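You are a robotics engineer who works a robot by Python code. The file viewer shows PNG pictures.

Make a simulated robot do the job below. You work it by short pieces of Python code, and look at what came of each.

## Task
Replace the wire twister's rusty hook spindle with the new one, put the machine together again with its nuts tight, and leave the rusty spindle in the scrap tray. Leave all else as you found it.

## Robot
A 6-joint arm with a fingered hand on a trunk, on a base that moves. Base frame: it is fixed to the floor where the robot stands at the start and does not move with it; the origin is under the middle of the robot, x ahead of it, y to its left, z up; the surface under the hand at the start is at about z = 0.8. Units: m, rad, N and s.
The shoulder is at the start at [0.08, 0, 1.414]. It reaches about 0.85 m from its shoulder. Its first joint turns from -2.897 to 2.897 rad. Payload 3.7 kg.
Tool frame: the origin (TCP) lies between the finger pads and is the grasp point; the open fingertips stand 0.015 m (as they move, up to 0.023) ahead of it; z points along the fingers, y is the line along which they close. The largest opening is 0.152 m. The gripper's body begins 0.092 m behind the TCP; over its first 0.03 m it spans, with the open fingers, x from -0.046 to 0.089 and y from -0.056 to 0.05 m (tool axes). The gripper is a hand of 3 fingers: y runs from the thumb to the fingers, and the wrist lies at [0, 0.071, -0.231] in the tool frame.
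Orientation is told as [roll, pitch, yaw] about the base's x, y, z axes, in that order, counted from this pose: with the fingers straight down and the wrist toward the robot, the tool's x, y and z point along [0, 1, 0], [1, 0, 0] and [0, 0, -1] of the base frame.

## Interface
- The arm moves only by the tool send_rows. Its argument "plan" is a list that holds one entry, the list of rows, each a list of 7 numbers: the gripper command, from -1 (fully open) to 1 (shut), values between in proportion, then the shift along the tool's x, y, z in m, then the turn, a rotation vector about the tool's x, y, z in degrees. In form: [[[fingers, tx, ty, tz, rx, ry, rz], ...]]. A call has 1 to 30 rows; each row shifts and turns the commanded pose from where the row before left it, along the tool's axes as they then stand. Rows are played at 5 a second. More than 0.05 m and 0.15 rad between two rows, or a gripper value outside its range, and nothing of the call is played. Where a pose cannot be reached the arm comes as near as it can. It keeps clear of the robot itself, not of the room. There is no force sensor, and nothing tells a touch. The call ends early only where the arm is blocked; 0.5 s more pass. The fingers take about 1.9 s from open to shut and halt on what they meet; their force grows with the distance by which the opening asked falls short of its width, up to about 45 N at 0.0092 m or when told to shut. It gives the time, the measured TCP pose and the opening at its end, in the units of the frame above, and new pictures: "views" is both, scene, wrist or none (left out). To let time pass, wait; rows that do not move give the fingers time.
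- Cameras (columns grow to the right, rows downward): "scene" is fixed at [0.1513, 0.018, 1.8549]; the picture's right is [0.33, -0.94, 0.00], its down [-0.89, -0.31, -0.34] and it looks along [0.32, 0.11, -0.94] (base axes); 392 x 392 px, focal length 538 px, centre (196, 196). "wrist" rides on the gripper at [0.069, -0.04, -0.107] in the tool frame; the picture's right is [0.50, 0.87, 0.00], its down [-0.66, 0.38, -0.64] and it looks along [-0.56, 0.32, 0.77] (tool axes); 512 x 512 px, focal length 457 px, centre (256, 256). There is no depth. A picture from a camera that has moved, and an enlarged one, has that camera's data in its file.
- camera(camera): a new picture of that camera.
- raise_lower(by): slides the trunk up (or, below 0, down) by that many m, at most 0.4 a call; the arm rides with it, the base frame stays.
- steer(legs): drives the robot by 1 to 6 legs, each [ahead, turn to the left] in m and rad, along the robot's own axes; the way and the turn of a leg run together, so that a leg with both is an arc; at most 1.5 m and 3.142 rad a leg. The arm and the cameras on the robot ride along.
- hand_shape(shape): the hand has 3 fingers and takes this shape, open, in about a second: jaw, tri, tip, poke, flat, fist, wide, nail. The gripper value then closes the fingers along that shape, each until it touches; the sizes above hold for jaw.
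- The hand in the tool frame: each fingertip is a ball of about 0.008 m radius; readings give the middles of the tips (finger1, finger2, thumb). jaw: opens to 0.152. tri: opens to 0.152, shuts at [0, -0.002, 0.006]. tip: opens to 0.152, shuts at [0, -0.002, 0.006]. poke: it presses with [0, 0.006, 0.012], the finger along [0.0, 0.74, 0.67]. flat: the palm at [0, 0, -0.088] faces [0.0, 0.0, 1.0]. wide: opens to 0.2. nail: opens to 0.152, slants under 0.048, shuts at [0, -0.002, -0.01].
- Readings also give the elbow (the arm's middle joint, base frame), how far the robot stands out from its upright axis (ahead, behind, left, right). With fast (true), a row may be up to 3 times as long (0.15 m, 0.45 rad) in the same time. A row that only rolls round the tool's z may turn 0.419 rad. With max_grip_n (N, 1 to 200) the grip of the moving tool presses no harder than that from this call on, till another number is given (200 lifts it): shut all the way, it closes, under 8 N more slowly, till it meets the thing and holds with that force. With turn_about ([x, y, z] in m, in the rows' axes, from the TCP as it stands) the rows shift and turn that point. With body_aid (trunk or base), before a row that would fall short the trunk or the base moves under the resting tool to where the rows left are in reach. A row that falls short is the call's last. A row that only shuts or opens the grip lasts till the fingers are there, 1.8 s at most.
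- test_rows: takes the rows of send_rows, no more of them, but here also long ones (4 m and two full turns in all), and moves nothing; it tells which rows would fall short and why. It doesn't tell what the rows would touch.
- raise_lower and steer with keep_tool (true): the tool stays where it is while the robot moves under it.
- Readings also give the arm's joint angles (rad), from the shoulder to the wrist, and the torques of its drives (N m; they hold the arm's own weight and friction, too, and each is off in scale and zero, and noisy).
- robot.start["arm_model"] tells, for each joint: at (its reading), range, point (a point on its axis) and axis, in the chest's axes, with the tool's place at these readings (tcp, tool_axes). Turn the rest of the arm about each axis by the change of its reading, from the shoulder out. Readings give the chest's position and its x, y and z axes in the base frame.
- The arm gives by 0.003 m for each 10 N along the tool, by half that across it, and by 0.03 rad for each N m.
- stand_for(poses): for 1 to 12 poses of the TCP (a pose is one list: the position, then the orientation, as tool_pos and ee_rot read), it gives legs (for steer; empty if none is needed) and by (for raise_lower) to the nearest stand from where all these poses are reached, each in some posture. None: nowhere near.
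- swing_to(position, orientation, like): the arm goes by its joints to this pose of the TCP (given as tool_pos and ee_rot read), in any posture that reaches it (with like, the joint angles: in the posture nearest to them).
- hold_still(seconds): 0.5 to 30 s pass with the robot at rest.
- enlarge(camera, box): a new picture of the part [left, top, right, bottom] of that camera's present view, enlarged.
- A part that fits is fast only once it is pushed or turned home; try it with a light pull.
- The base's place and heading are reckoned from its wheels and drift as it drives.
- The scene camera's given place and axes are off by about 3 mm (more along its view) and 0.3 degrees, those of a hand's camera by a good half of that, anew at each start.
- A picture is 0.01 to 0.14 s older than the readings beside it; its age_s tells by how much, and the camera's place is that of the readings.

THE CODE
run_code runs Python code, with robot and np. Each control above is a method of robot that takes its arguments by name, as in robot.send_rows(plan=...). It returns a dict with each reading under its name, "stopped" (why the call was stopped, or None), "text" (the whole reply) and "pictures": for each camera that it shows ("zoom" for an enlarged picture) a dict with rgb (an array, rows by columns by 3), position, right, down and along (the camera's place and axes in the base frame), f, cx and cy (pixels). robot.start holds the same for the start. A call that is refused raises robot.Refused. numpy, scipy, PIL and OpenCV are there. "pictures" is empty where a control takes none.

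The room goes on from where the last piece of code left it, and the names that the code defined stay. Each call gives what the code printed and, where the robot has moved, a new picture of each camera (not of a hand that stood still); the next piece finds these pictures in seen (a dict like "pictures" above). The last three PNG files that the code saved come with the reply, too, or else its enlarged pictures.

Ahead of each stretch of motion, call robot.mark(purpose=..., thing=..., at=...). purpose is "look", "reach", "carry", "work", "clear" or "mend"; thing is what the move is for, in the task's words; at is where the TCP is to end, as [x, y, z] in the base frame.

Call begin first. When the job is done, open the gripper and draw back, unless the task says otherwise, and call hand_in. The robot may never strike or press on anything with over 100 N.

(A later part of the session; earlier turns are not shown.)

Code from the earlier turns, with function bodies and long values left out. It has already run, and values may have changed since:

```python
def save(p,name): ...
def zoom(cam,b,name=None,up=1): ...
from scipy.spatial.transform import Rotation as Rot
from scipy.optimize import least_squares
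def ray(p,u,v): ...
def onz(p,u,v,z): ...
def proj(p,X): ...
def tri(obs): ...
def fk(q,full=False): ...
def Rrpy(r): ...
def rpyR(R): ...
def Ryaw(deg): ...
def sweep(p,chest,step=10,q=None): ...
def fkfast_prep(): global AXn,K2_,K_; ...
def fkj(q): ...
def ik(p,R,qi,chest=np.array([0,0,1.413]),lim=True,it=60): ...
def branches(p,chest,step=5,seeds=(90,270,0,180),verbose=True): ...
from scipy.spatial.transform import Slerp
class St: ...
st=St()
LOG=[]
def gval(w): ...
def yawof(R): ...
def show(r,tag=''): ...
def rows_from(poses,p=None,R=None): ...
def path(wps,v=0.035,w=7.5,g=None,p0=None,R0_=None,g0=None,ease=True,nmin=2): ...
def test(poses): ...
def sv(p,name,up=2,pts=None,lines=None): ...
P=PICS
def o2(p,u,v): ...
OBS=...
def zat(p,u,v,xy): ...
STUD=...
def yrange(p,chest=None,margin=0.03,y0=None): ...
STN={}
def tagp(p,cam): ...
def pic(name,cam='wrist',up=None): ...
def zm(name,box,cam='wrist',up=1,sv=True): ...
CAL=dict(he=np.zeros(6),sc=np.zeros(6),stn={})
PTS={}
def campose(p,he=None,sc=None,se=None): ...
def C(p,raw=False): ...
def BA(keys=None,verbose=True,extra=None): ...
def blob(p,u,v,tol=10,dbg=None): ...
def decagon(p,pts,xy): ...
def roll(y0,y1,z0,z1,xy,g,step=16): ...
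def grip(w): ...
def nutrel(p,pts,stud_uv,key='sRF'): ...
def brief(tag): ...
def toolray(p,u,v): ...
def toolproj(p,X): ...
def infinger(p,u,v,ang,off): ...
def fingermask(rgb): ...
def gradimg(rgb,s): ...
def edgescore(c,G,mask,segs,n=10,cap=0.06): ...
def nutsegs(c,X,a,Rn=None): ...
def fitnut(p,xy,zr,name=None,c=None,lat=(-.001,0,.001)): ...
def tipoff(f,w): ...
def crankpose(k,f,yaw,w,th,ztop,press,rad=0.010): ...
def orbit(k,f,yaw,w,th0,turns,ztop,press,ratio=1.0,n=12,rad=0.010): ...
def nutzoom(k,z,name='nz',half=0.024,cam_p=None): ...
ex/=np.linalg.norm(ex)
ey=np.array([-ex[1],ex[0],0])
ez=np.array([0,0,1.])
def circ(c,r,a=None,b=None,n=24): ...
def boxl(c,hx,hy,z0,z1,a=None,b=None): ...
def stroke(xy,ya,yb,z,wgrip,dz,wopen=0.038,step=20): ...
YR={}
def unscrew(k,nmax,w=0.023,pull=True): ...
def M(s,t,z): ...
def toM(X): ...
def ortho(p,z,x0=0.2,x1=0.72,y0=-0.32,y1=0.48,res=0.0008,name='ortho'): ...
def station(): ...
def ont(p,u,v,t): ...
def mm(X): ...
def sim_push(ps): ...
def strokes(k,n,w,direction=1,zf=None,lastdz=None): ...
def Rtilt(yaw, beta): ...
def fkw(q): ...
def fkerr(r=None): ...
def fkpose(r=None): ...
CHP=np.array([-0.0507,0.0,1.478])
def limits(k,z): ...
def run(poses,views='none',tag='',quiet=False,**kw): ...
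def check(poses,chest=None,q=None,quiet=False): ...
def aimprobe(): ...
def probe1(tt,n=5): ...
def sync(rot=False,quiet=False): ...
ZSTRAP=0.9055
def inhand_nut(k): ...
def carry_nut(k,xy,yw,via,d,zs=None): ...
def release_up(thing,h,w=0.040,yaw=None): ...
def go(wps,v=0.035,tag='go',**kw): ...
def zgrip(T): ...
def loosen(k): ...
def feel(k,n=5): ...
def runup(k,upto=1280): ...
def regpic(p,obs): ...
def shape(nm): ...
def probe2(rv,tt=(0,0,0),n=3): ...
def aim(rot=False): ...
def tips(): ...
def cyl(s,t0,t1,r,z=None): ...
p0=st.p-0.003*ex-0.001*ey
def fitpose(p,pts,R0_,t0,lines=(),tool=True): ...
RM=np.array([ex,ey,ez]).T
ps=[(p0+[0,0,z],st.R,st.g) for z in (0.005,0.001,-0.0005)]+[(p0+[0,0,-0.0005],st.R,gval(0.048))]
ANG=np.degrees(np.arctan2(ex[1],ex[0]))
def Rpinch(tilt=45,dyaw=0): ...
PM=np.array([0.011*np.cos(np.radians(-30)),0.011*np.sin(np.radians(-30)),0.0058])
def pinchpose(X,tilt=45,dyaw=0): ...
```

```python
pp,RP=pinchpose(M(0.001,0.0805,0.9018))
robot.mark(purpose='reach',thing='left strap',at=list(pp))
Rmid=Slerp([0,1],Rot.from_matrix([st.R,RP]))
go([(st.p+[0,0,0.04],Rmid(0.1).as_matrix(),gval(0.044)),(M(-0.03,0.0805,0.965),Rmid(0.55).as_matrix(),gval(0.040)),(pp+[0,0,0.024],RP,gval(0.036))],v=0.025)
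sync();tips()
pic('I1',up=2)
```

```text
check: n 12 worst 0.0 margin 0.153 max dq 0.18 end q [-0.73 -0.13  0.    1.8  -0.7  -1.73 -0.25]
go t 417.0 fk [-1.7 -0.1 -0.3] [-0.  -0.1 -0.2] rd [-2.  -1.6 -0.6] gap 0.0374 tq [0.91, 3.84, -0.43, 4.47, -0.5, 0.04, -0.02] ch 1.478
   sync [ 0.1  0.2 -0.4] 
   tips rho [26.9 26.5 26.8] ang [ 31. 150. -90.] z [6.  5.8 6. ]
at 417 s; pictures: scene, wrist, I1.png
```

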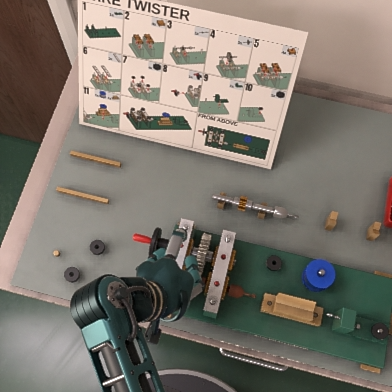

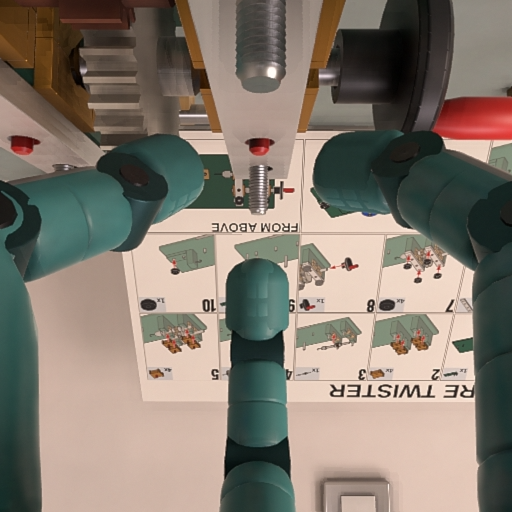

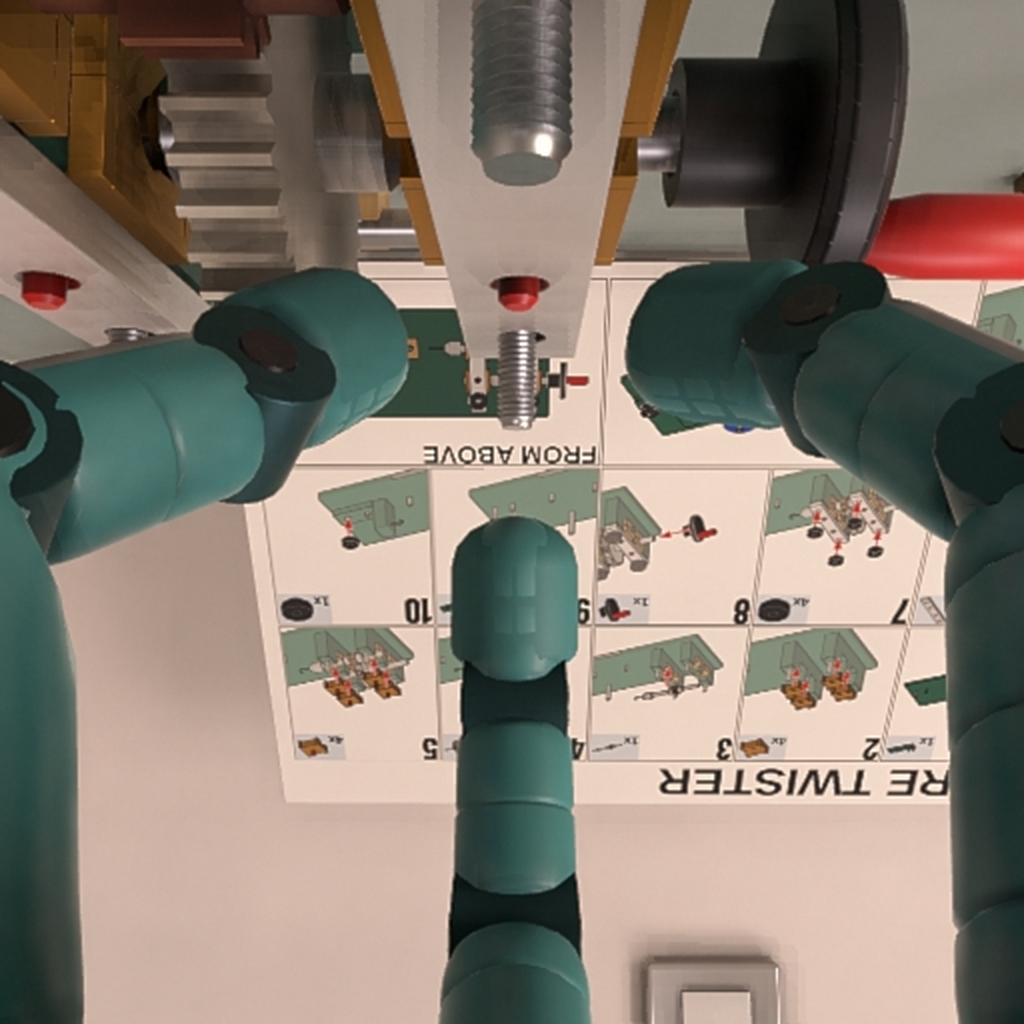

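```python
zm('I1a',[215,20,305,110]);zm('I1b',[215,130,305,220]);zm('I1c',[0,110,90,200])
```

```text
at 417 s; pictures: I1a.png, I1b.png, I1c.png
```

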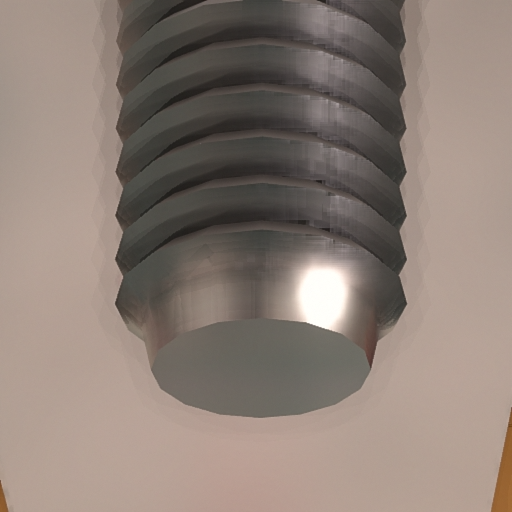

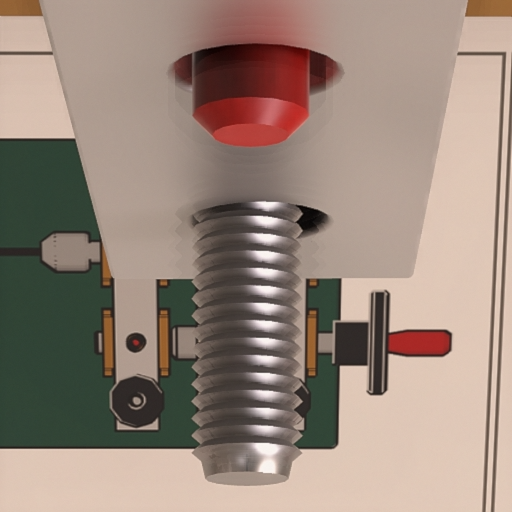

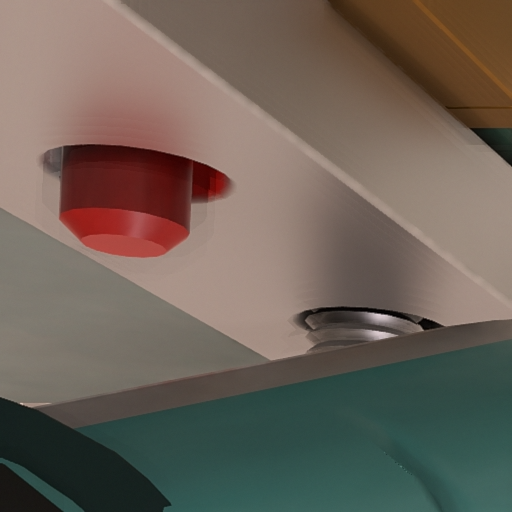

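```python
c=C(P['I1a'])
for nm,X,uv in (('I1a',PTS['sLN'],(261,368)),('I1b',PTS['sLF'],(247.5,478.5)),('I1c',PTS['pRF'],(123,245))):
    o,d=ray(C(P[nm]),*uv);print(nm,(((X-o)-d*((X-o)@d))@RM*1000).round(2))
OBS['sLN']+=[(P['I1a'],261,368),o2(P['H1'],495,435),o2(P['G1'],802,216)];OBS['sLF']+=[(P['I1b'],247.5,478.5),o2(P['G1'],96.5,214),o2(P['G2'],293,477),o2(P['G3'],266,556)]
OLD={k:v.copy() for k,v in PTS.items()};OLDCAL=dict(he=CAL['he'].copy(),sc=CAL['sc'].copy())
BA()
print({k:((PTS[k]-OLD[k])*1000).round(1) for k in ('sRN','sRF','sLN','sLF','r1_rb')})
```

```text
I1a [ 0.34 -0.78  0.7 ]
I1b [ 0.24 -0.55  1.36]
I1c [0.49 0.61 0.52]
cost 8.4 he [-1.1  -0.36  1.18] [-0.03  0.07 -0.06] sc [ 1.75 -2.41  1.35] [-0.03  0.17 -0.07]
 stn 1 [-0.31 -0.36 -0.19] [0.03 0.02 0.03]
 stn 2 [ 0.    0.27 -0.33] [-0.05 -0.    0.01]
 stn 3 [-0.16  0.01 -0.06] [ 0.01  0.01 -0.02]
 stn 6 [-0.02 -0.06 -0.12] [-0.02  0.03 -0.  ]
 stn 28 [-0.01  0.11  0.15] [-0.04 -0.    0.09]
 stn 32 [ 0.26  0.05 -0.01] [-0.06 -0.03 -0.08]
 stn 84 [-0.04  0.11  0.02] [0.01 0.   0.01]
 stn 86 [0.2  0.06 0.09] [ 0.   -0.01  0.  ]
 stn 87 [0.02 0.01 0.01] [ 0. -0.  0.]
 stn 89 [0.06 0.02 0.03] [ 0. -0. -0.]
 stn 94 [-0.03 -0.21  0.4 ] [ 0.   -0.11  0.05]
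  sRN [0.3058 0.0347 0.9239] 3
  sLF [0.4153 0.1248 0.9234] 8
  pRN [0.3389 0.038  0.9079] 2
  pRF [0.3887 0.0418 0.9077] 5
  pLN [0.3317 0.118  0.9077] 4
  hRN [0.3387 0.0374 0.9046] 2
  hRF [0.3888 0.0419 0.9043] 3
  cRN_nr [0.3214 0.018  0.8947] 2
  cRN_fr [0.3589 0.0211 0.8949] 2
  cRF_nr [0.3711 0.022  0.8951] 2
  cRF_fr [0.409  0.0254 0.8944] 2
  cLN_nr [0.3146 0.0981 0.8941] 2
  cLN_fr [0.3523 0.1011 0.8946] 2
  peg [0.3065 0.3578 0.8222] 3
  sRF [0.4219 0.0445 0.9233] 4
  sLN [0.299  0.1148 0.9233] 5
  r1_rt [0.5201 0.3103 0.8228] 2
  r1_rb [0.5202 0.3103 0.8114] 2
  r1_lt [0.5111 0.4196 0.8222] 2
  r1_lb [0.5107 0.4186 0.8113] 2
  r2_lt [0.4273 0.4125 0.8223] 2
  r2_lb [0.4268 0.4118 0.8113] 3
{'sRN': array([ 0.1,  0.1, -1. ]), 'sRF': array([ 0.2,  0.1, -1.1]), 'sLN': array([ 0.1,  0.2, -0.9]), 'sLF': array([ 0.2,  0.3, -1.2]), 'r1_rb': array([ 0.1,  0.3, -1. ])}
at 417 s; pictures: none, as the robot has not moved
```

```python
for k_ in STUD: STUD[k_]=PTS['s'+k_][:2].copy()
O=np.array([*(STUD['RF']+STUD['RN'])/2,0.0]);YR.clear()
ZB=0.8113;ZP=0.8282;ZNUT=0.9203;ZSTRAP=0.9044;ZCAP=0.8946;ZAX=0.8785;ZSTUD=0.9235;ZRAIL=0.8224
s_=P['I1']['stn'];off=STN[s_][0]+CAL['stn'][s_][:3]-st.p;print('true-aim',(off@RM*1000).round(1))
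c=C(P['I1b']);print('strap edges',[mm(onz(c,u,v,ZSTRAP)) for u,v in [(112,277),(413,277),(42,0),(466,0)]])
pp,RP=pinchpose(M(0.001,0.0808,0.9008)-off*[1,1,0])
ps=[(pp+[0,0,z],RP,gval(0.036)) for z in (0.018,0.009,0.003,0.0)]
run(ps,quiet=True);brief('down');sync();tips()
pic('I2',up=2)
```

```text
true-aim [-1.7 -0.5  0.3]
strap edges [array([ 74.3,  70. , 904.4]), array([ 74.2,  93.8, 904.4]), array([ 13.1,  68.9, 904.4]), array([ 13. ,  92.6, 904.4])]
down t 418.3 fk [-1.7 -0.5 -0.2] [-0.   0.  -0.1] rd [-0.6 -0.9 -1.7] gap 0.0368 tq [-0.08, 3.84, -0.46, 4.84, -0.66, 0.02, -0.04] ch 1.478
   sync [-0.1 -0.   0.1] 
   tips rho [27.  26.3 25.9] ang [ 32. 151. -90.] z [5.9 5.9 6.2]
at 418 s; pictures: scene, wrist, I2.png
```

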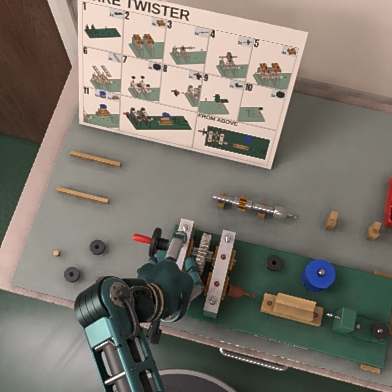

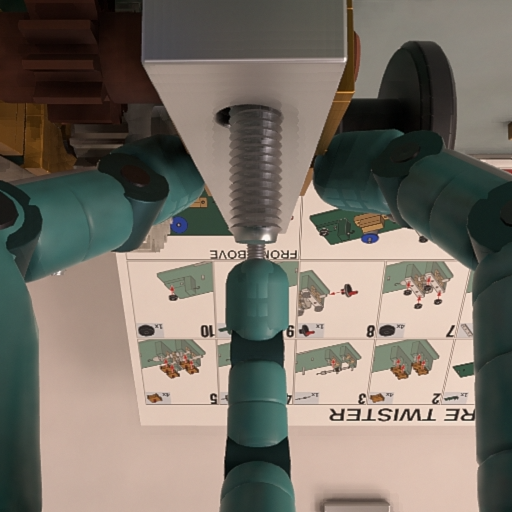

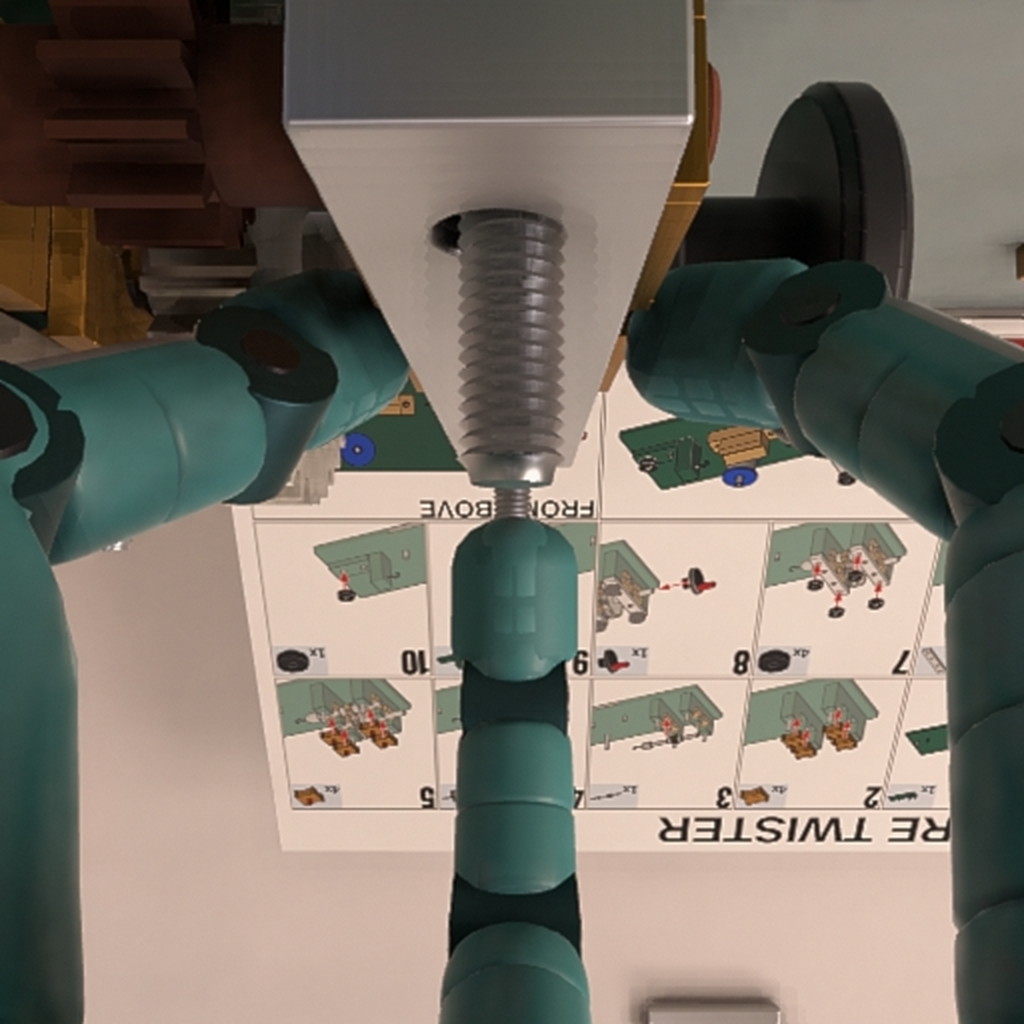

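```python
c=regpic(P['I2'],[(PTS['sLN'],510/2,482/2)])
tp,tR=STN[P['I2']['stn']];print([mm(tp+tR@t) for t in st.tips])
robot.mark(purpose='carry',thing='left strap',at=list(pp+[0,0,0.04]))
run(grip(0.014),quiet=True,max_grip_n=16);brief('grip');sync();tips()
pic('I3',up=2)
```

```text
camera shift mm [-1.1  0.1  0. ]
[array([ -0.2, 104.6, 899.2]), array([ 27.6,  80.4, 926.8]), array([ -0.1,  58.4, 898.8])]
grip t 419.3 fk [-2.9 -0.5 -1.3] [0.  0.3 0.1] rd [-2.8 -1.2 -2. ] gap 0.0267 tq [0.77, 5.23, -0.69, 6.07, -1.13, 0.48, 0.3] ch 1.4769
   sync [ 0.1 -0.   0. ] 
   tips rho [22.   1.4 19.1] ang [ 30. 132. -90.] z [ 4.9 -4.   4.9]
at 419 s; pictures: scene, wrist, I3.png
```

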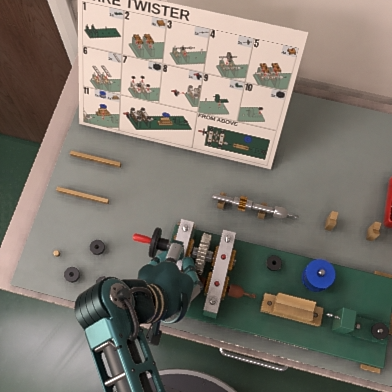

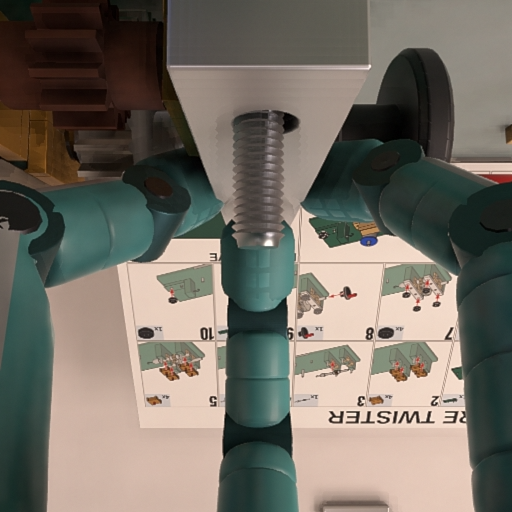

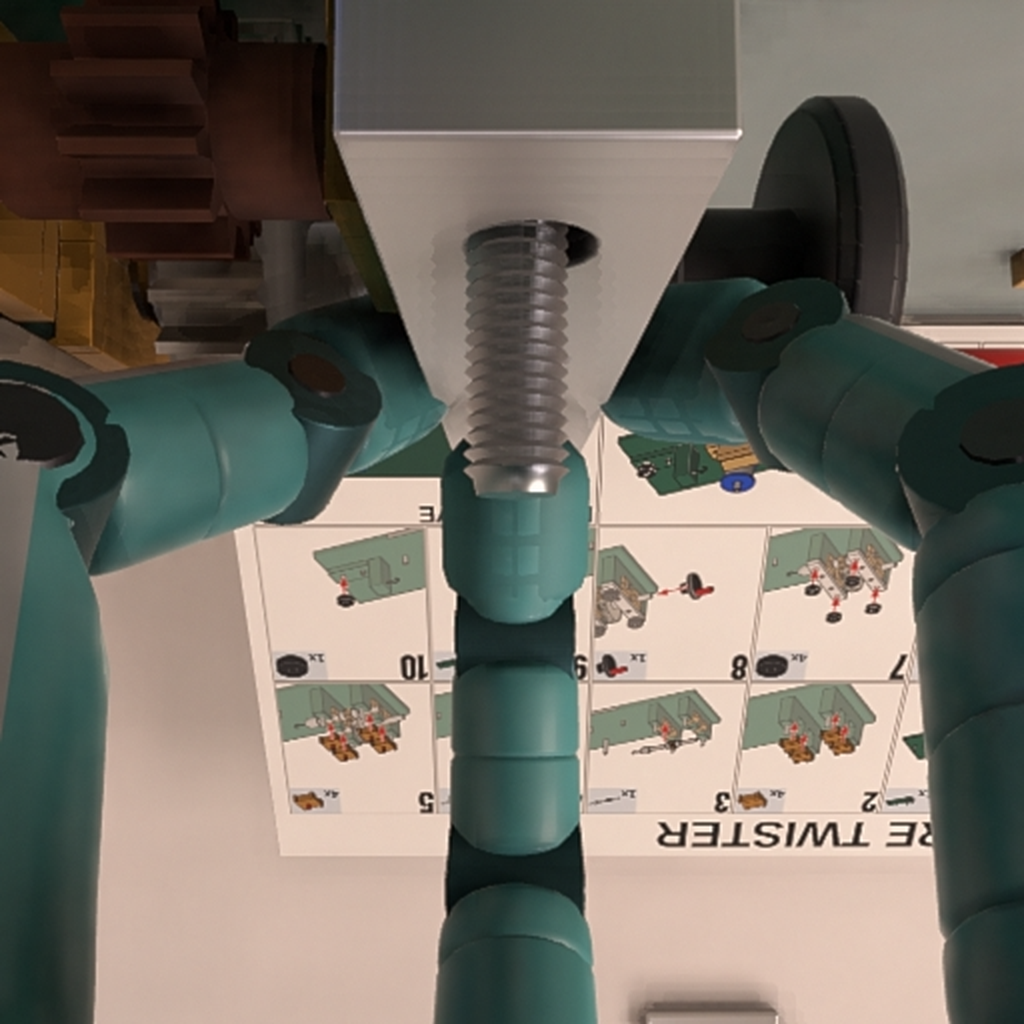

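```python
p0=st.p-0.001*ex
run([(p0+[0,0,z],st.R,st.g) for z in (0.002,0.007,0.012)],quiet=True);brief('lift');sync();tips()
pic('I4',up=2);zm('SI4',[150,200,216,266],'scene',up=2)
```

```text
lift t 420.3 fk [-1.1 -0.3 -0.4] [ 0.   0.1 -0.1] rd [-0.6 -1.4 -0.8] gap 0.0263 tq [-0.47, 4.16, -0.17, 4.71, -0.66, 0.22, 0.04] ch 1.478
   sync [0.1 0.1 0. ] 
   tips rho [20.5  1.5 19.1] ang [ 29. 135. -90.] z [ 4.9 -3.8  5.1]
at 420 s; pictures: scene, wrist, I4.png, SI4.png
```

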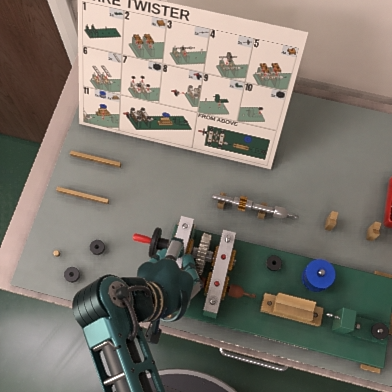

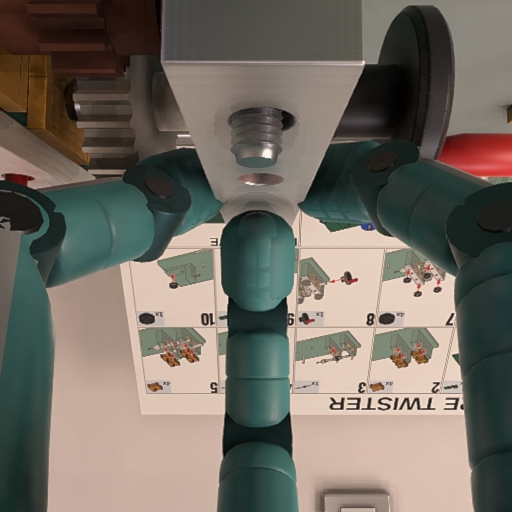

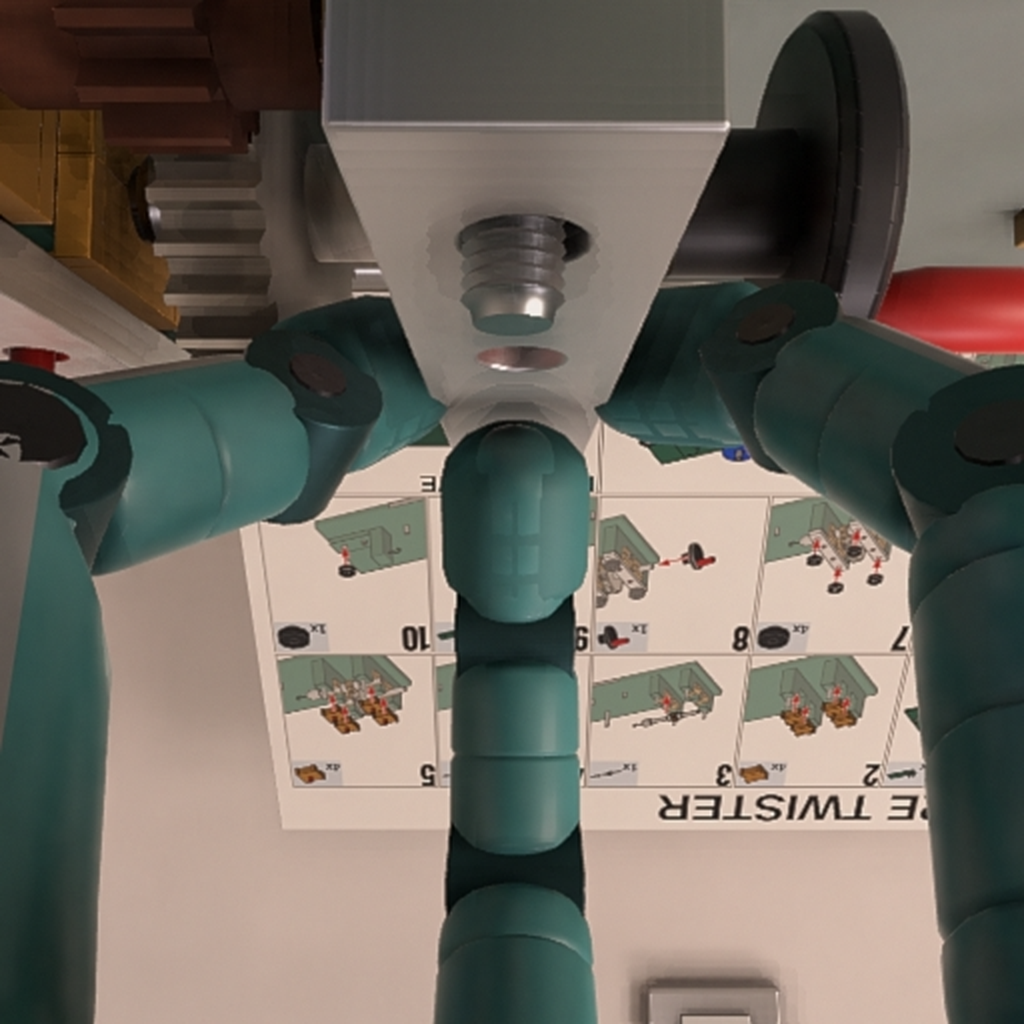

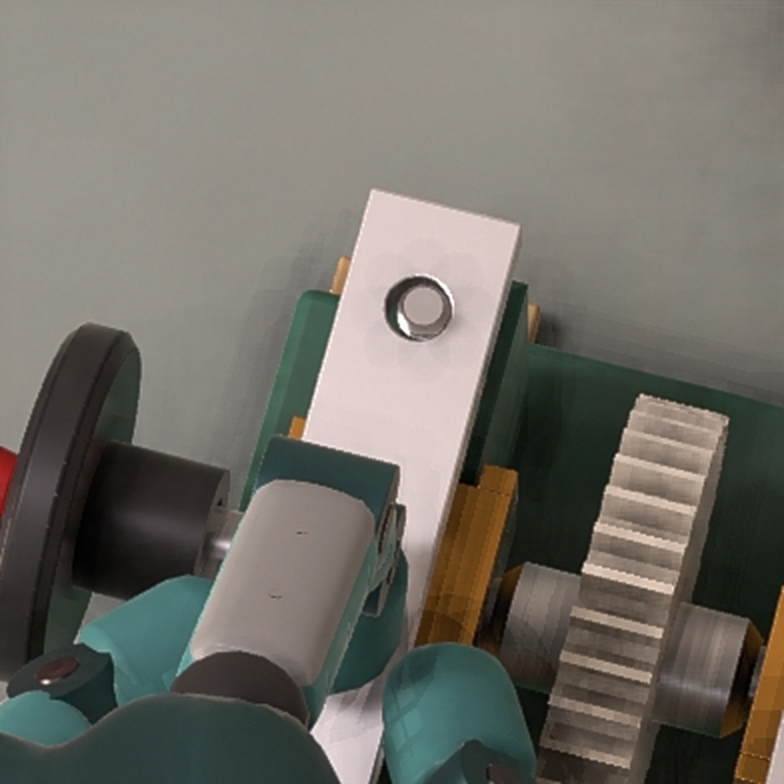

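```python
for t,dy in ((0.281,0),(0.281,5),(0.339,0),(0.339,10),(0.339,15)):
    p_,R_=pinchpose(M(0.138,t,ZRAIL+0.0055),dyaw=dy);out=[]
    for cz in np.arange(1.28,1.44,0.02):
        q,e=ik(p_,R_,[-0.9,0.6,0,0.9,-0.66,-1.6,0],np.array([CHP[0],0,cz]),it=200)
        if e<1e-4: out.append((round(cz,2),round(q[3],2),round(q[5],2)))
    print(t,dy,out)
def strap_inhand(p,l,r_,lines,hole=None):
    pts=[((-.075,-.012,0),*l),((-.075,.012,0),*r_)]
    if hole: pts.append(((-.025,0,0),*hole))
    L=[((-.075,-.012,0),(.075,-.012,0),*lines[0]),((-.075,.012,0),(.075,.012,0),*lines[1])]
    R,t,res=fitpose(p,pts,Rpinch().T@RM,PM+Rpinch().T@[0,0,0.005],L)
    Rw=Rpinch();print('res',res.round(1),'strap top centre from pinch (s,t,z) mm',((Rw@(t-PM))@RM*1000).round(1),'rot',np.degrees(Rot.from_matrix(RM.T@Rw@R).as_rotvec()).round(1));return R,t
strap_inhand(P['I4'],(326/2,124/2),(727/2,126/2),[(425/2,380/2),(615/2,380/2)],(522/2,357/2))
```

```text
0.281 0 [(np.float64(1.28), np.float64(1.1), np.float64(-1.87)), (np.float64(1.3), np.float64(1.03), np.float64(-1.81)), (np.float64(1.32), np.float64(0.93), np.float64(-1.75)), (np.float64(1.34), np.float64(0.82), np.float64(-1.68)), (np.float64(1.36), np.float64(0.68), np.float64(-1.59)), (np.float64(1.38), np.float64(0.44), np.float64(-1.46))]
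0.281 5 [(np.float64(1.28), np.float64(1.18), np.float64(-1.84)), (np.float64(1.3), np.float64(1.11), np.float64(-1.78)), (np.float64(1.32), np.float64(1.03), np.float64(-1.72)), (np.float64(1.34), np.float64(0.93), np.float64(-1.65)), (np.float64(1.36), np.float64(0.81), np.float64(-1.58)), (np.float64(1.38), np.float64(0.65), np.float64(-1.49)), (np.float64(1.4), np.float64(0.32), np.float64(-1.32))]
0.339 0 [(np.float64(1.28), np.float64(0.71), np.float64(-1.77)), (np.float64(1.3), np.float64(0.56), np.float64(-1.68))]
0.339 10 [(np.float64(1.28), np.float64(0.95), np.float64(-1.75)), (np.float64(1.3), np.float64(0.86), np.float64(-1.68)), (np.float64(1.32), np.float64(0.75), np.float64(-1.61)), (np.float64(1.34), np.float64(0.59), np.float64(-1.51))]
0.339 15 [(np.float64(1.28), np.float64(1.05), np.float64(-1.71)), (np.float64(1.3), np.float64(0.96), np.float64(-1.65)), (np.float64(1.32), np.float64(0.86), np.float64(-1.59)), (np.float64(1.34), np.float64(0.74), np.float64(-1.51)), (np.float64(1.36), np.float64(0.56), np.float64(-1.41))]
res [ 0.1  0.1 -0.  -0.  -0.6 -0.2  0.1  0.5] strap top centre from pinch (s,t,z) mm [0.3 0.6 4.8] rot [ 0.2 -1.2  0.3]
at 420 s; pictures: none, as the robot has not moved
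```

```python
def trunk(by):
    global CHP
    r=robot.raise_lower(by=by);st.r=r;st.p=st.p+[0,0,by];CHP=CHP+[0,0,by]
    LOG.append(('trunk',{k:v for k,v in r.items() if k not in('pictures','text')},st.p.copy(),st.R.copy(),st.g))
    if r['stopped']: print(r['text']);raise RuntimeError('stopped')
    brief('trunk')
def seq(ps,tag='go',**kw):
    assert check(ps)[0]<5e-4
    t=robot.test_rows(plan=[rows_from(ps[:30])])['text'];assert 'every row' in t,t
    run(ps,tag=tag,quiet=True,**kw);brief(tag)
RS={'L':(M(0.138,0.339,ZRAIL+0.0052),10),'R':(M(0.138,0.281,ZRAIL+0.0052),0)}
pt,Rt=pinchpose(RS['L'][0],dyaw=RS['L'][1])
robot.mark(purpose='carry',thing='left strap',at=list(pt))
ps=[(st.p+[0,0,z],st.R,st.g) for z in (0.008,0.018,0.030)]
ps+=path([(ps[-1][0]+[0.01,0.03,0.028],Rpinch(dyaw=2)),(pt+[0,0,0.158+0.016],Rt)],p0=ps[-1][0],v=0.032)
seq(ps)
trunk(-0.158);sync(True);tips()
pic('I5',up=2);zm('SI5',[40,135,140,235],'scene',up=2)
```

```text
check: n 14 worst 0.0 margin 0.096 max dq 0.22 end q [-0.95  0.71  0.    0.84 -0.68 -1.67 -0.14]
go t 423.6 fk [-2.5 -1.5  0.2] [-0.2  0.1 -0.2] rd [-1.9 -1.1 -0.7] gap 0.026 tq [0.37, 14.45, -0.7, 5.29, -0.55, 0.09, 0.03] ch 1.478
trunk t 425.9 fk [-2.2 -0.9  1.8] [-0.1  0.2 -0.1] rd [-0.8 -0.9  0. ] gap 0.026 tq [-0.61, 15.51, -0.05, 5.15, -0.56, 0.23, 0.11] ch 1.318
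   sync [-0.6 -0.7  0.2] [-0.01 -0.    0.01]
   tips rho [20.3  1.4 19.1] ang [ 29. 136. -90.] z [ 4.8 -4.1  4.8]
at 426 s; pictures: scene, wrist, I5.png, SI5.png
```

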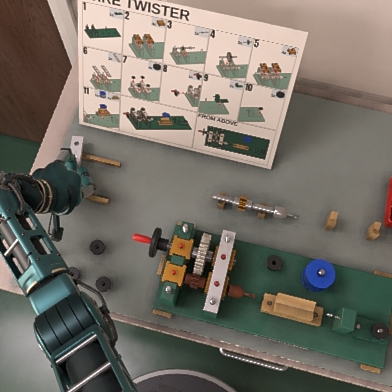

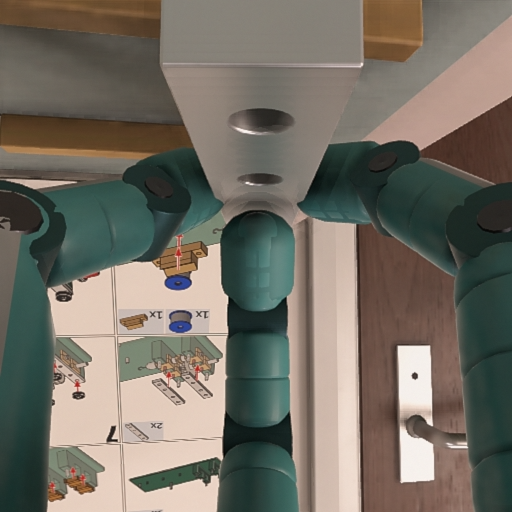

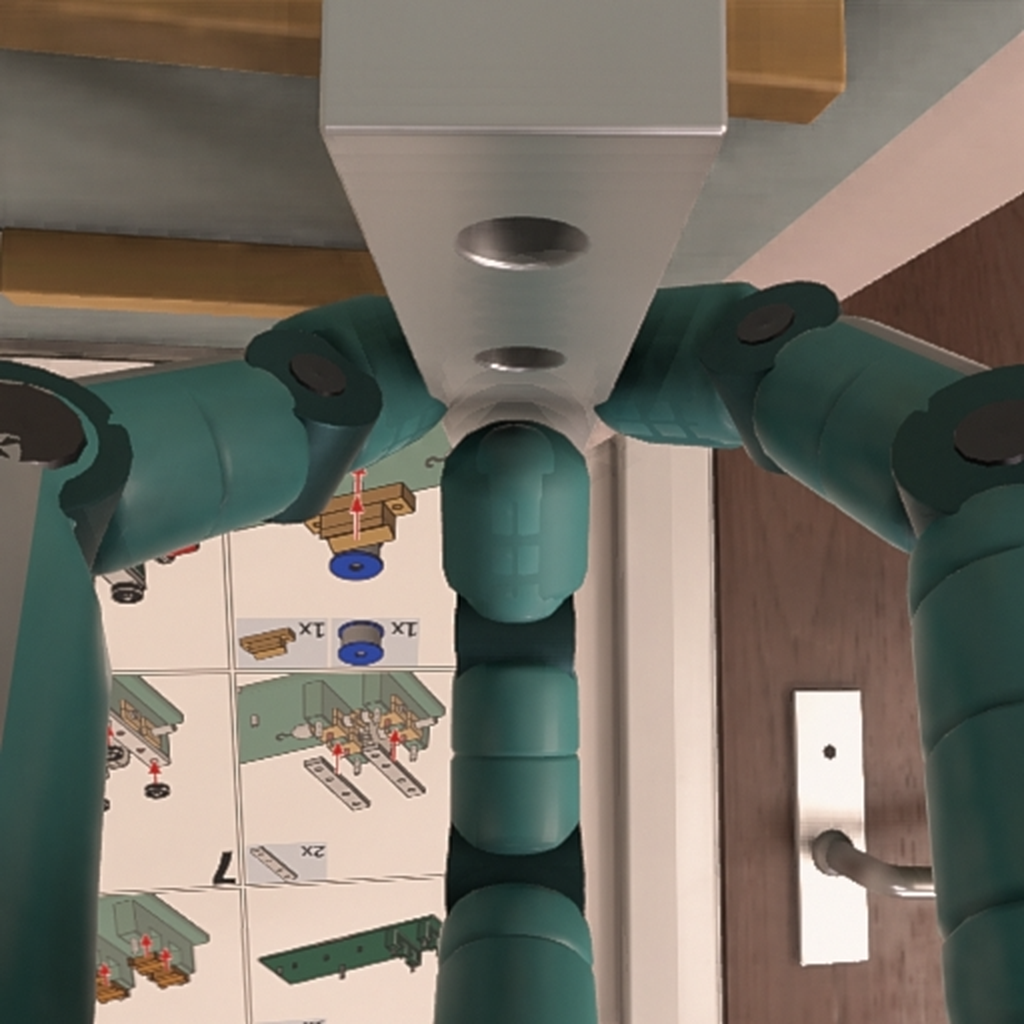

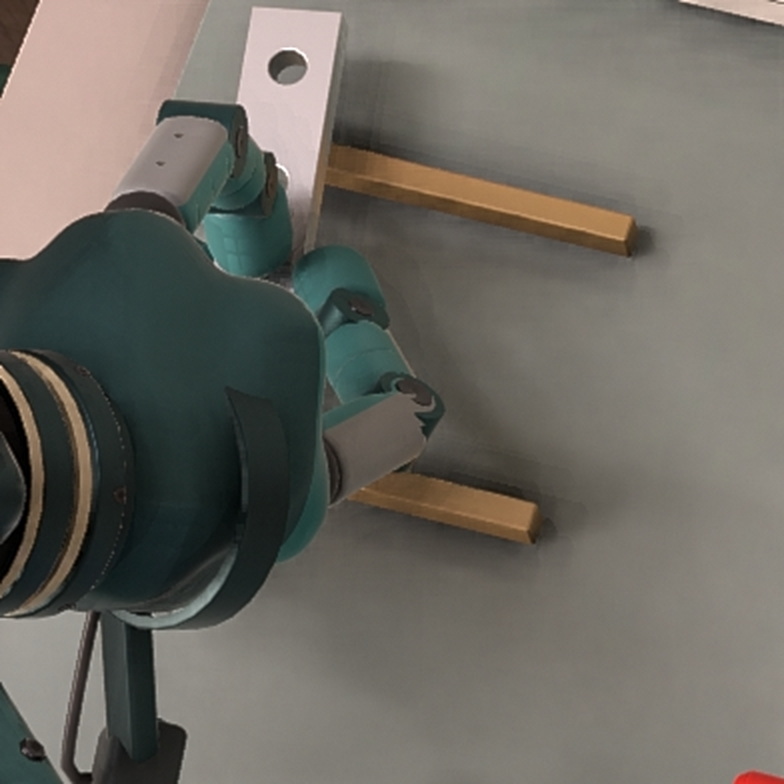

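```python
c=C(P['I5'])
for X,uv in ((PTS['r2_lt'],(844/2,89/2)),(PTS['r1_rt'],(1/2,290/2))):
    o,d=ray(c,*uv);print((((X-o)-d*((X-o)@d))@RM*1000).round(2))
print('station-aim',((STN[P['I5']['stn']][0]-st.p)*1000).round(1))
seq([(pt+[0,0,z],Rt,st.g) for z in (0.009,0.003,-0.0008)],tag='set')
pic('I6')
```

```text
[-0.86  0.41 -0.99]
[ 0.23  1.62 -1.16]
station-aim [-1.5 -0.3  1.1]
  check: n 3 worst 0.0 margin 0.368 max dq 0.06 end q [-0.95  0.73  0.    0.74 -0.68 -1.6  -0.09]
set t 426.8 fk [-1.5 -0.5  2.2] [-0.1  0.1 -0.2] rd [-1.  -0.2  0.7] gap 0.0278 tq [-0.03, 13.07, -0.43, 3.76, -0.31, -0.07, -0.04] ch 1.3181
at 427 s; pictures: scene, wrist
```

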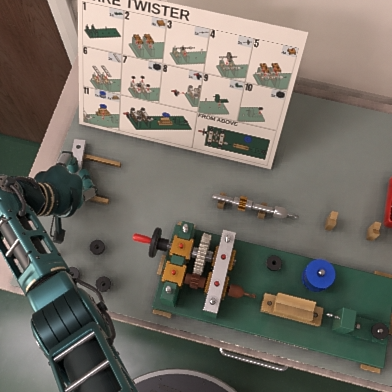

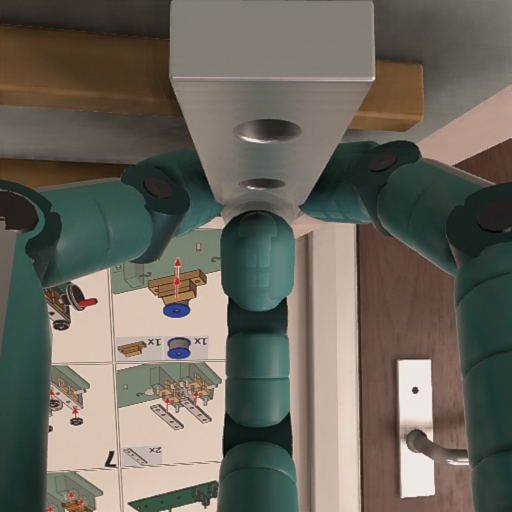

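```python
CHP[2]=1.3185
robot.mark(purpose='clear',thing='left strap',at=list(st.p+[0,0,0.17]))
run(grip(0.038),quiet=True);sync();tips();pic('I7')
run([(st.p+[0,0,z],st.R,st.g) for z in (0.004,0.014)],quiet=True)
print(st.r['trunk travel left (down, up)'])
trunk(0.159);sync(True)
zm('SR4',[40,125,140,225],'scene',up=2);zm('SM3',[130,205,260,335],'scene',up=2)
```

```text
sync [-0.  -0.   0.1] 
   tips rho [26.6 24.2 26.1] ang [ 30. 150. -90.] z [6.1 5.1 6.1]
[-0.68, 0.16]
trunk t 431.9 fk [-1.3 -1.2 -0.7] [-0.   0.2 -0.2] rd [-0.9 -2.  -1. ] gap 0.0395 tq [-0.07, 14.63, -0.72, 4.63, -0.69, 0.07, -0.06] ch 1.4782
   sync [ 0.2 -1.1 -0.5] [ 0.01  0.03 -0.03]
at 432 s; pictures: scene, wrist, SR4.png, SM3.png
```

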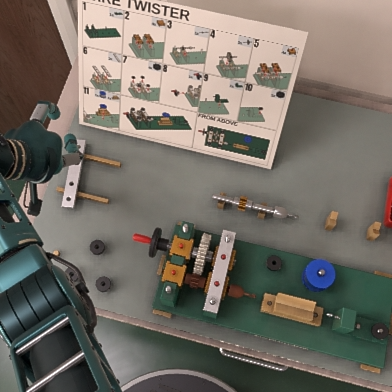

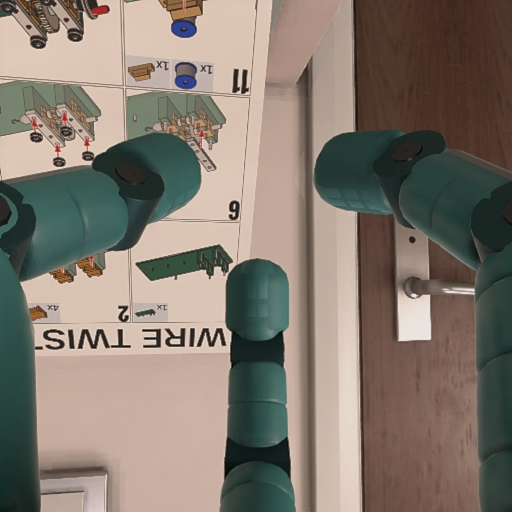

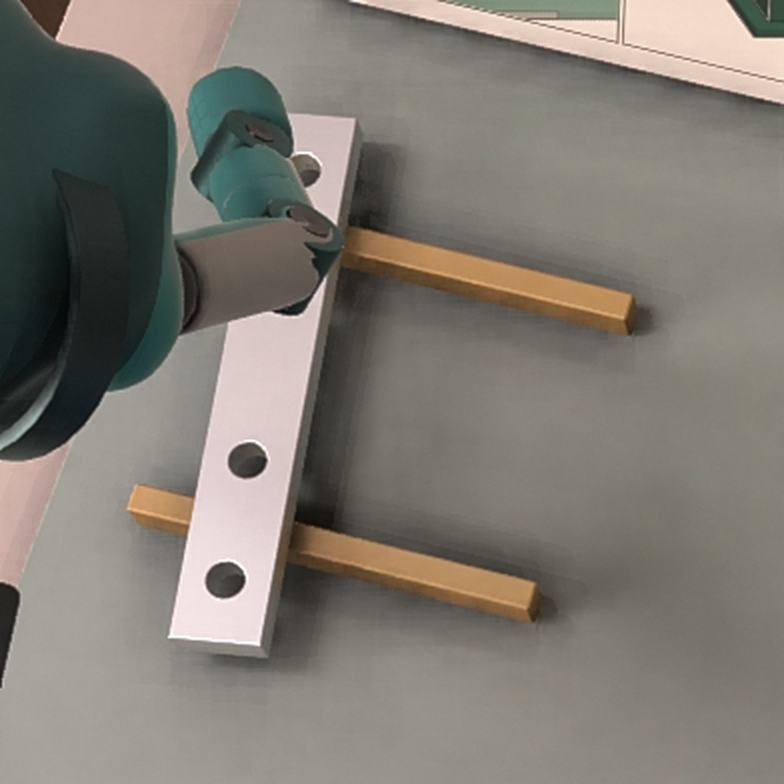

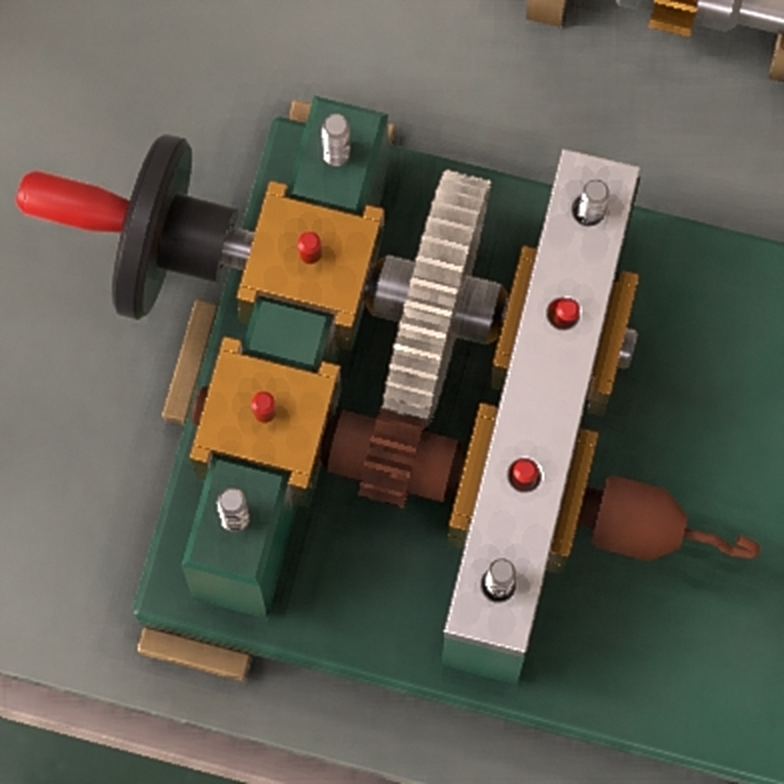

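```python
CHP[2]=1.478
c=C(P['SM3'])
print('studs',[mm(onz(c,u/2,v/2,ZSTUD)) for u,v in [(596,191),(501,570),(335,125),(232,500)]])
cs=np.array([toM(onz(c,u/2,v/2,ZSTRAP)) for u,v in [(562,150),(639,166),(524,650),(445,632)]]);print((cs*1000).round(1))
cen=cs.mean(0);dy=np.degrees(np.arctan2((cs[0,1]+cs[1,1]-cs[2,1]-cs[3,1]),(cs[0,0]+cs[1,0]-cs[2,0]-cs[3,0])));print(cen,dy)
pp,RP=pinchpose(M(0.002,cen[1],0.9004),dyaw=dy*0.5)
robot.mark(purpose='reach',thing='right strap',at=list(pp))
go([(M(0.06,0.17,0.985),Rpinch(dyaw=5)),(M(0.012,0.02,0.965),RP),(pp+[0,0,0.024],RP,gval(0.037))],v=0.035)
sync(True);tips()
pic('J1',up=2);zm('J1a',[215,20,305,110],sv=False);zm('J1b',[215,130,305,220],sv=False)
sv(P['J1a'],'f1',1);sv(P['J1b'],'f2',1)
```

```text
studs [array([ 58. ,   0.2, 923.5]), array([-58. ,   0.4, 923.5]), array([ 58.1,  80.7, 923.5]), array([-58.2,  80.1, 923.5])]
[[ 73.5  13.4 904.4]
 [ 74.5 -10.5 904.4]
 [-75.5 -11.5 904.4]
 [-76.3  11.9 904.4]]
[-0.001   0.0008  0.9044] 0.4885818846739622
  check: n 12 worst 0.0 margin 0.162 max dq 0.21 end q [-0.43 -0.24  0.    1.89 -0.68 -1.52 -0.48]
go t 434.7 fk [-1.8 -0.6 -0.2] [-0.2  0.1  0.2] rd [-1.4 -1.2 -2.7] gap 0.0356 tq [-0.8, 2.89, -0.26, 5.1, -0.6, 0.28, 0.05] ch 1.4782
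   sync [ 0.  -0.   0.2] [-0.02  0.03  0.04]
   tips rho [24.4 24.1 26. ] ang [ 30. 150. -90.] z [5.  6.1 5.9]
at 435 s; pictures: scene, wrist, J1.png, f1.png, f2.png
```

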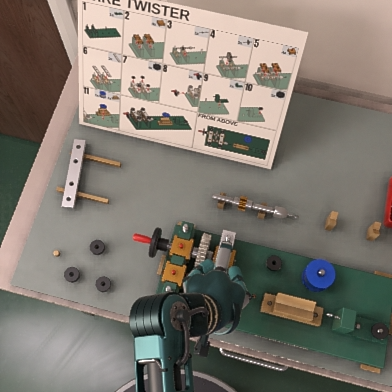

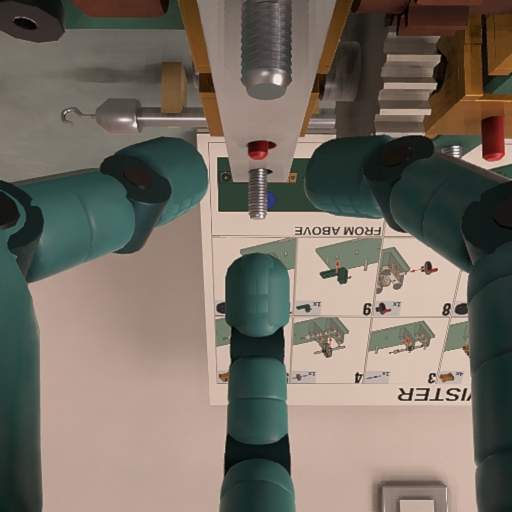

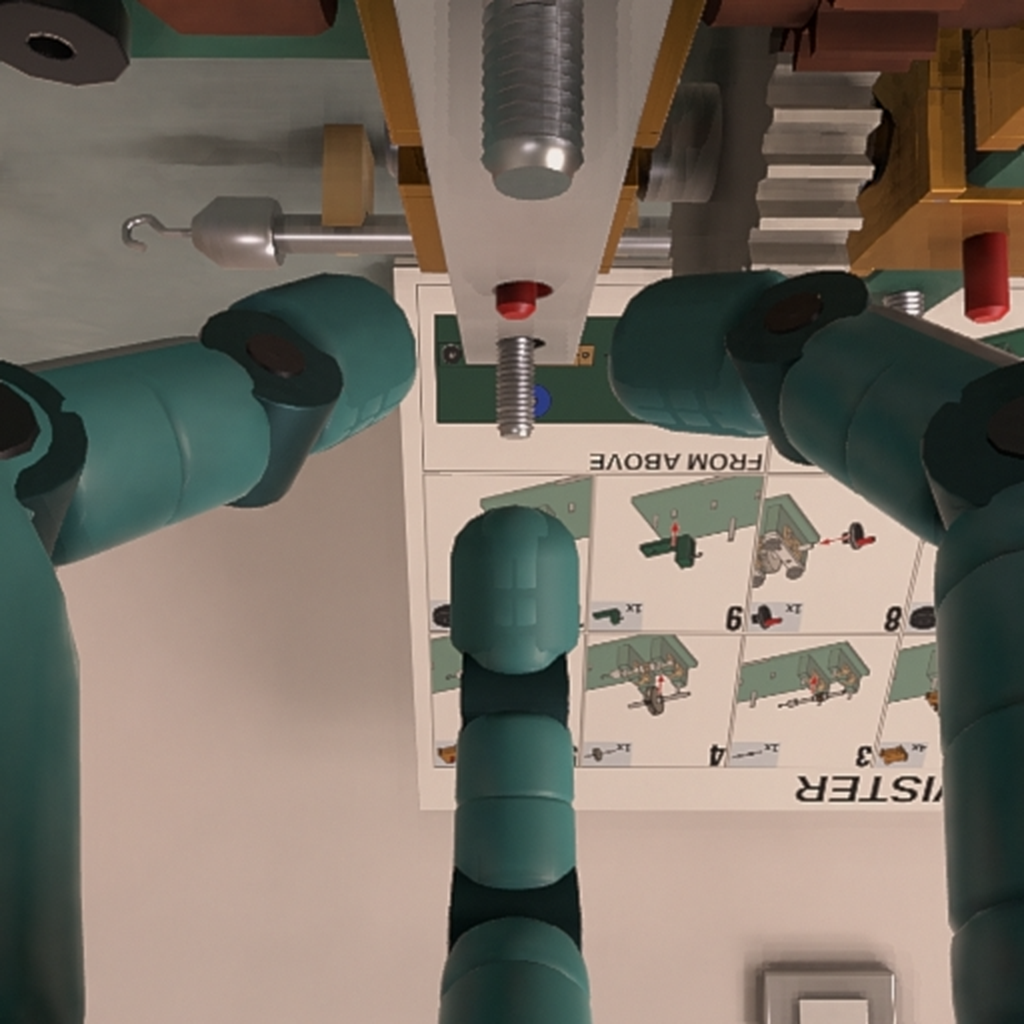

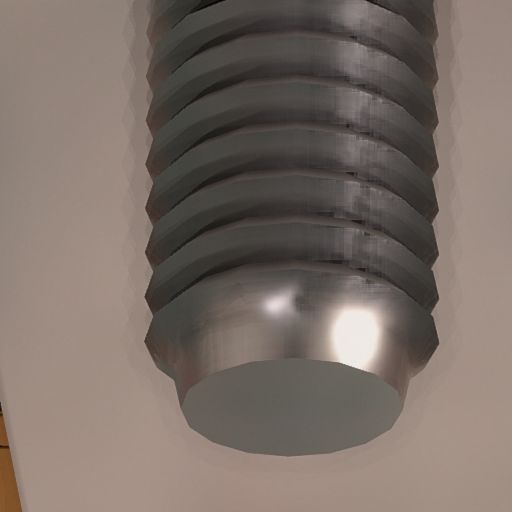

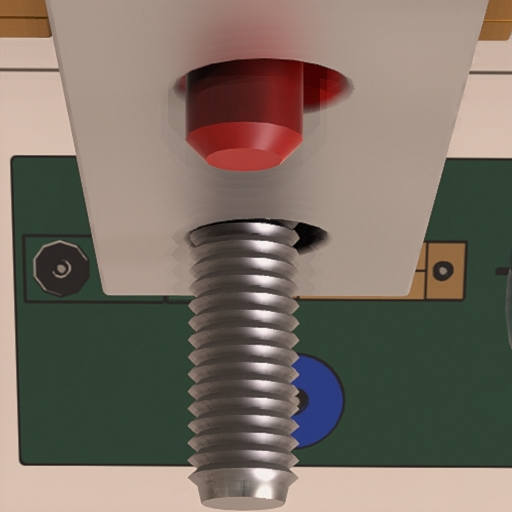

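```python
def studreg(obs):
    """camera shift from stud tops seen in several enlargements of one station, near stud's width gives the range"""
    A=[];b=[]
    for p,X,u,v,wpx in obs:
        c=C(p,raw=True);o,d=ray(c,u,v);Mx=np.eye(3)-np.outer(d,d);A.append(Mx);b.append(Mx@(X-o))
        if wpx:
            dep=c['f']*STUDD/wpx;A.append(0.5*np.array([c['along']]));b.append([0.5*((X-[0,0,0.0022]-o)@c['along']-dep)])
    t=np.linalg.lstsq(np.vstack(A),np.concatenate(b),rcond=None)[0];res=np.vstack(A)@t-np.concatenate(b)
    off=STN[obs[0][0]['stn']][0]+t-st.p;print('true-aim (s,t,z) mm',(off@RM*1000).round(1),'res',np.abs(res).max().round(4));return off
c=C(P['I1a']);STUDD=291*((PTS['sLN']-[0,0,0.0022]-c['position'])@c['along'])/c['f'];print(STUDD)
off=studreg([(P['J1a'],PTS['sRN'],292,408,293),(P['J1b'],PTS['sRF'],243.5,503,0)])
pp,RP=pinchpose(M(0.000,cen[1],0.9000)-off,dyaw=dy*0.5)
run([(pp+[0,0,z],RP,gval(w)) for z,w in ((0.020,0.041),(0.012,0.041),(0.005,0.037),(0.0,0.037))],quiet=True);brief('down');sync();tips()
pic('J2',up=2)
```

```text
0.008103126179457883
true-aim (s,t,z) mm [-2.  -1.4 -0.4] res 0.0002
down t 436.0 fk [-2.2 -1.1  0.6] [-0.3  0.2 -0. ] rd [-2.1 -0.8  1.3] gap 0.0349 tq [-0.38, 2.68, -0.48, 4.59, -0.19, 0.61, -0.06] ch 1.4782
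   sync [-0.   0.  -0.1] 
   tips rho [25.4 26.4 26.9] ang [ 31. 151. -90.] z [6.  6.1 6. ]
at 436 s; pictures: scene, wrist, J2.png
```

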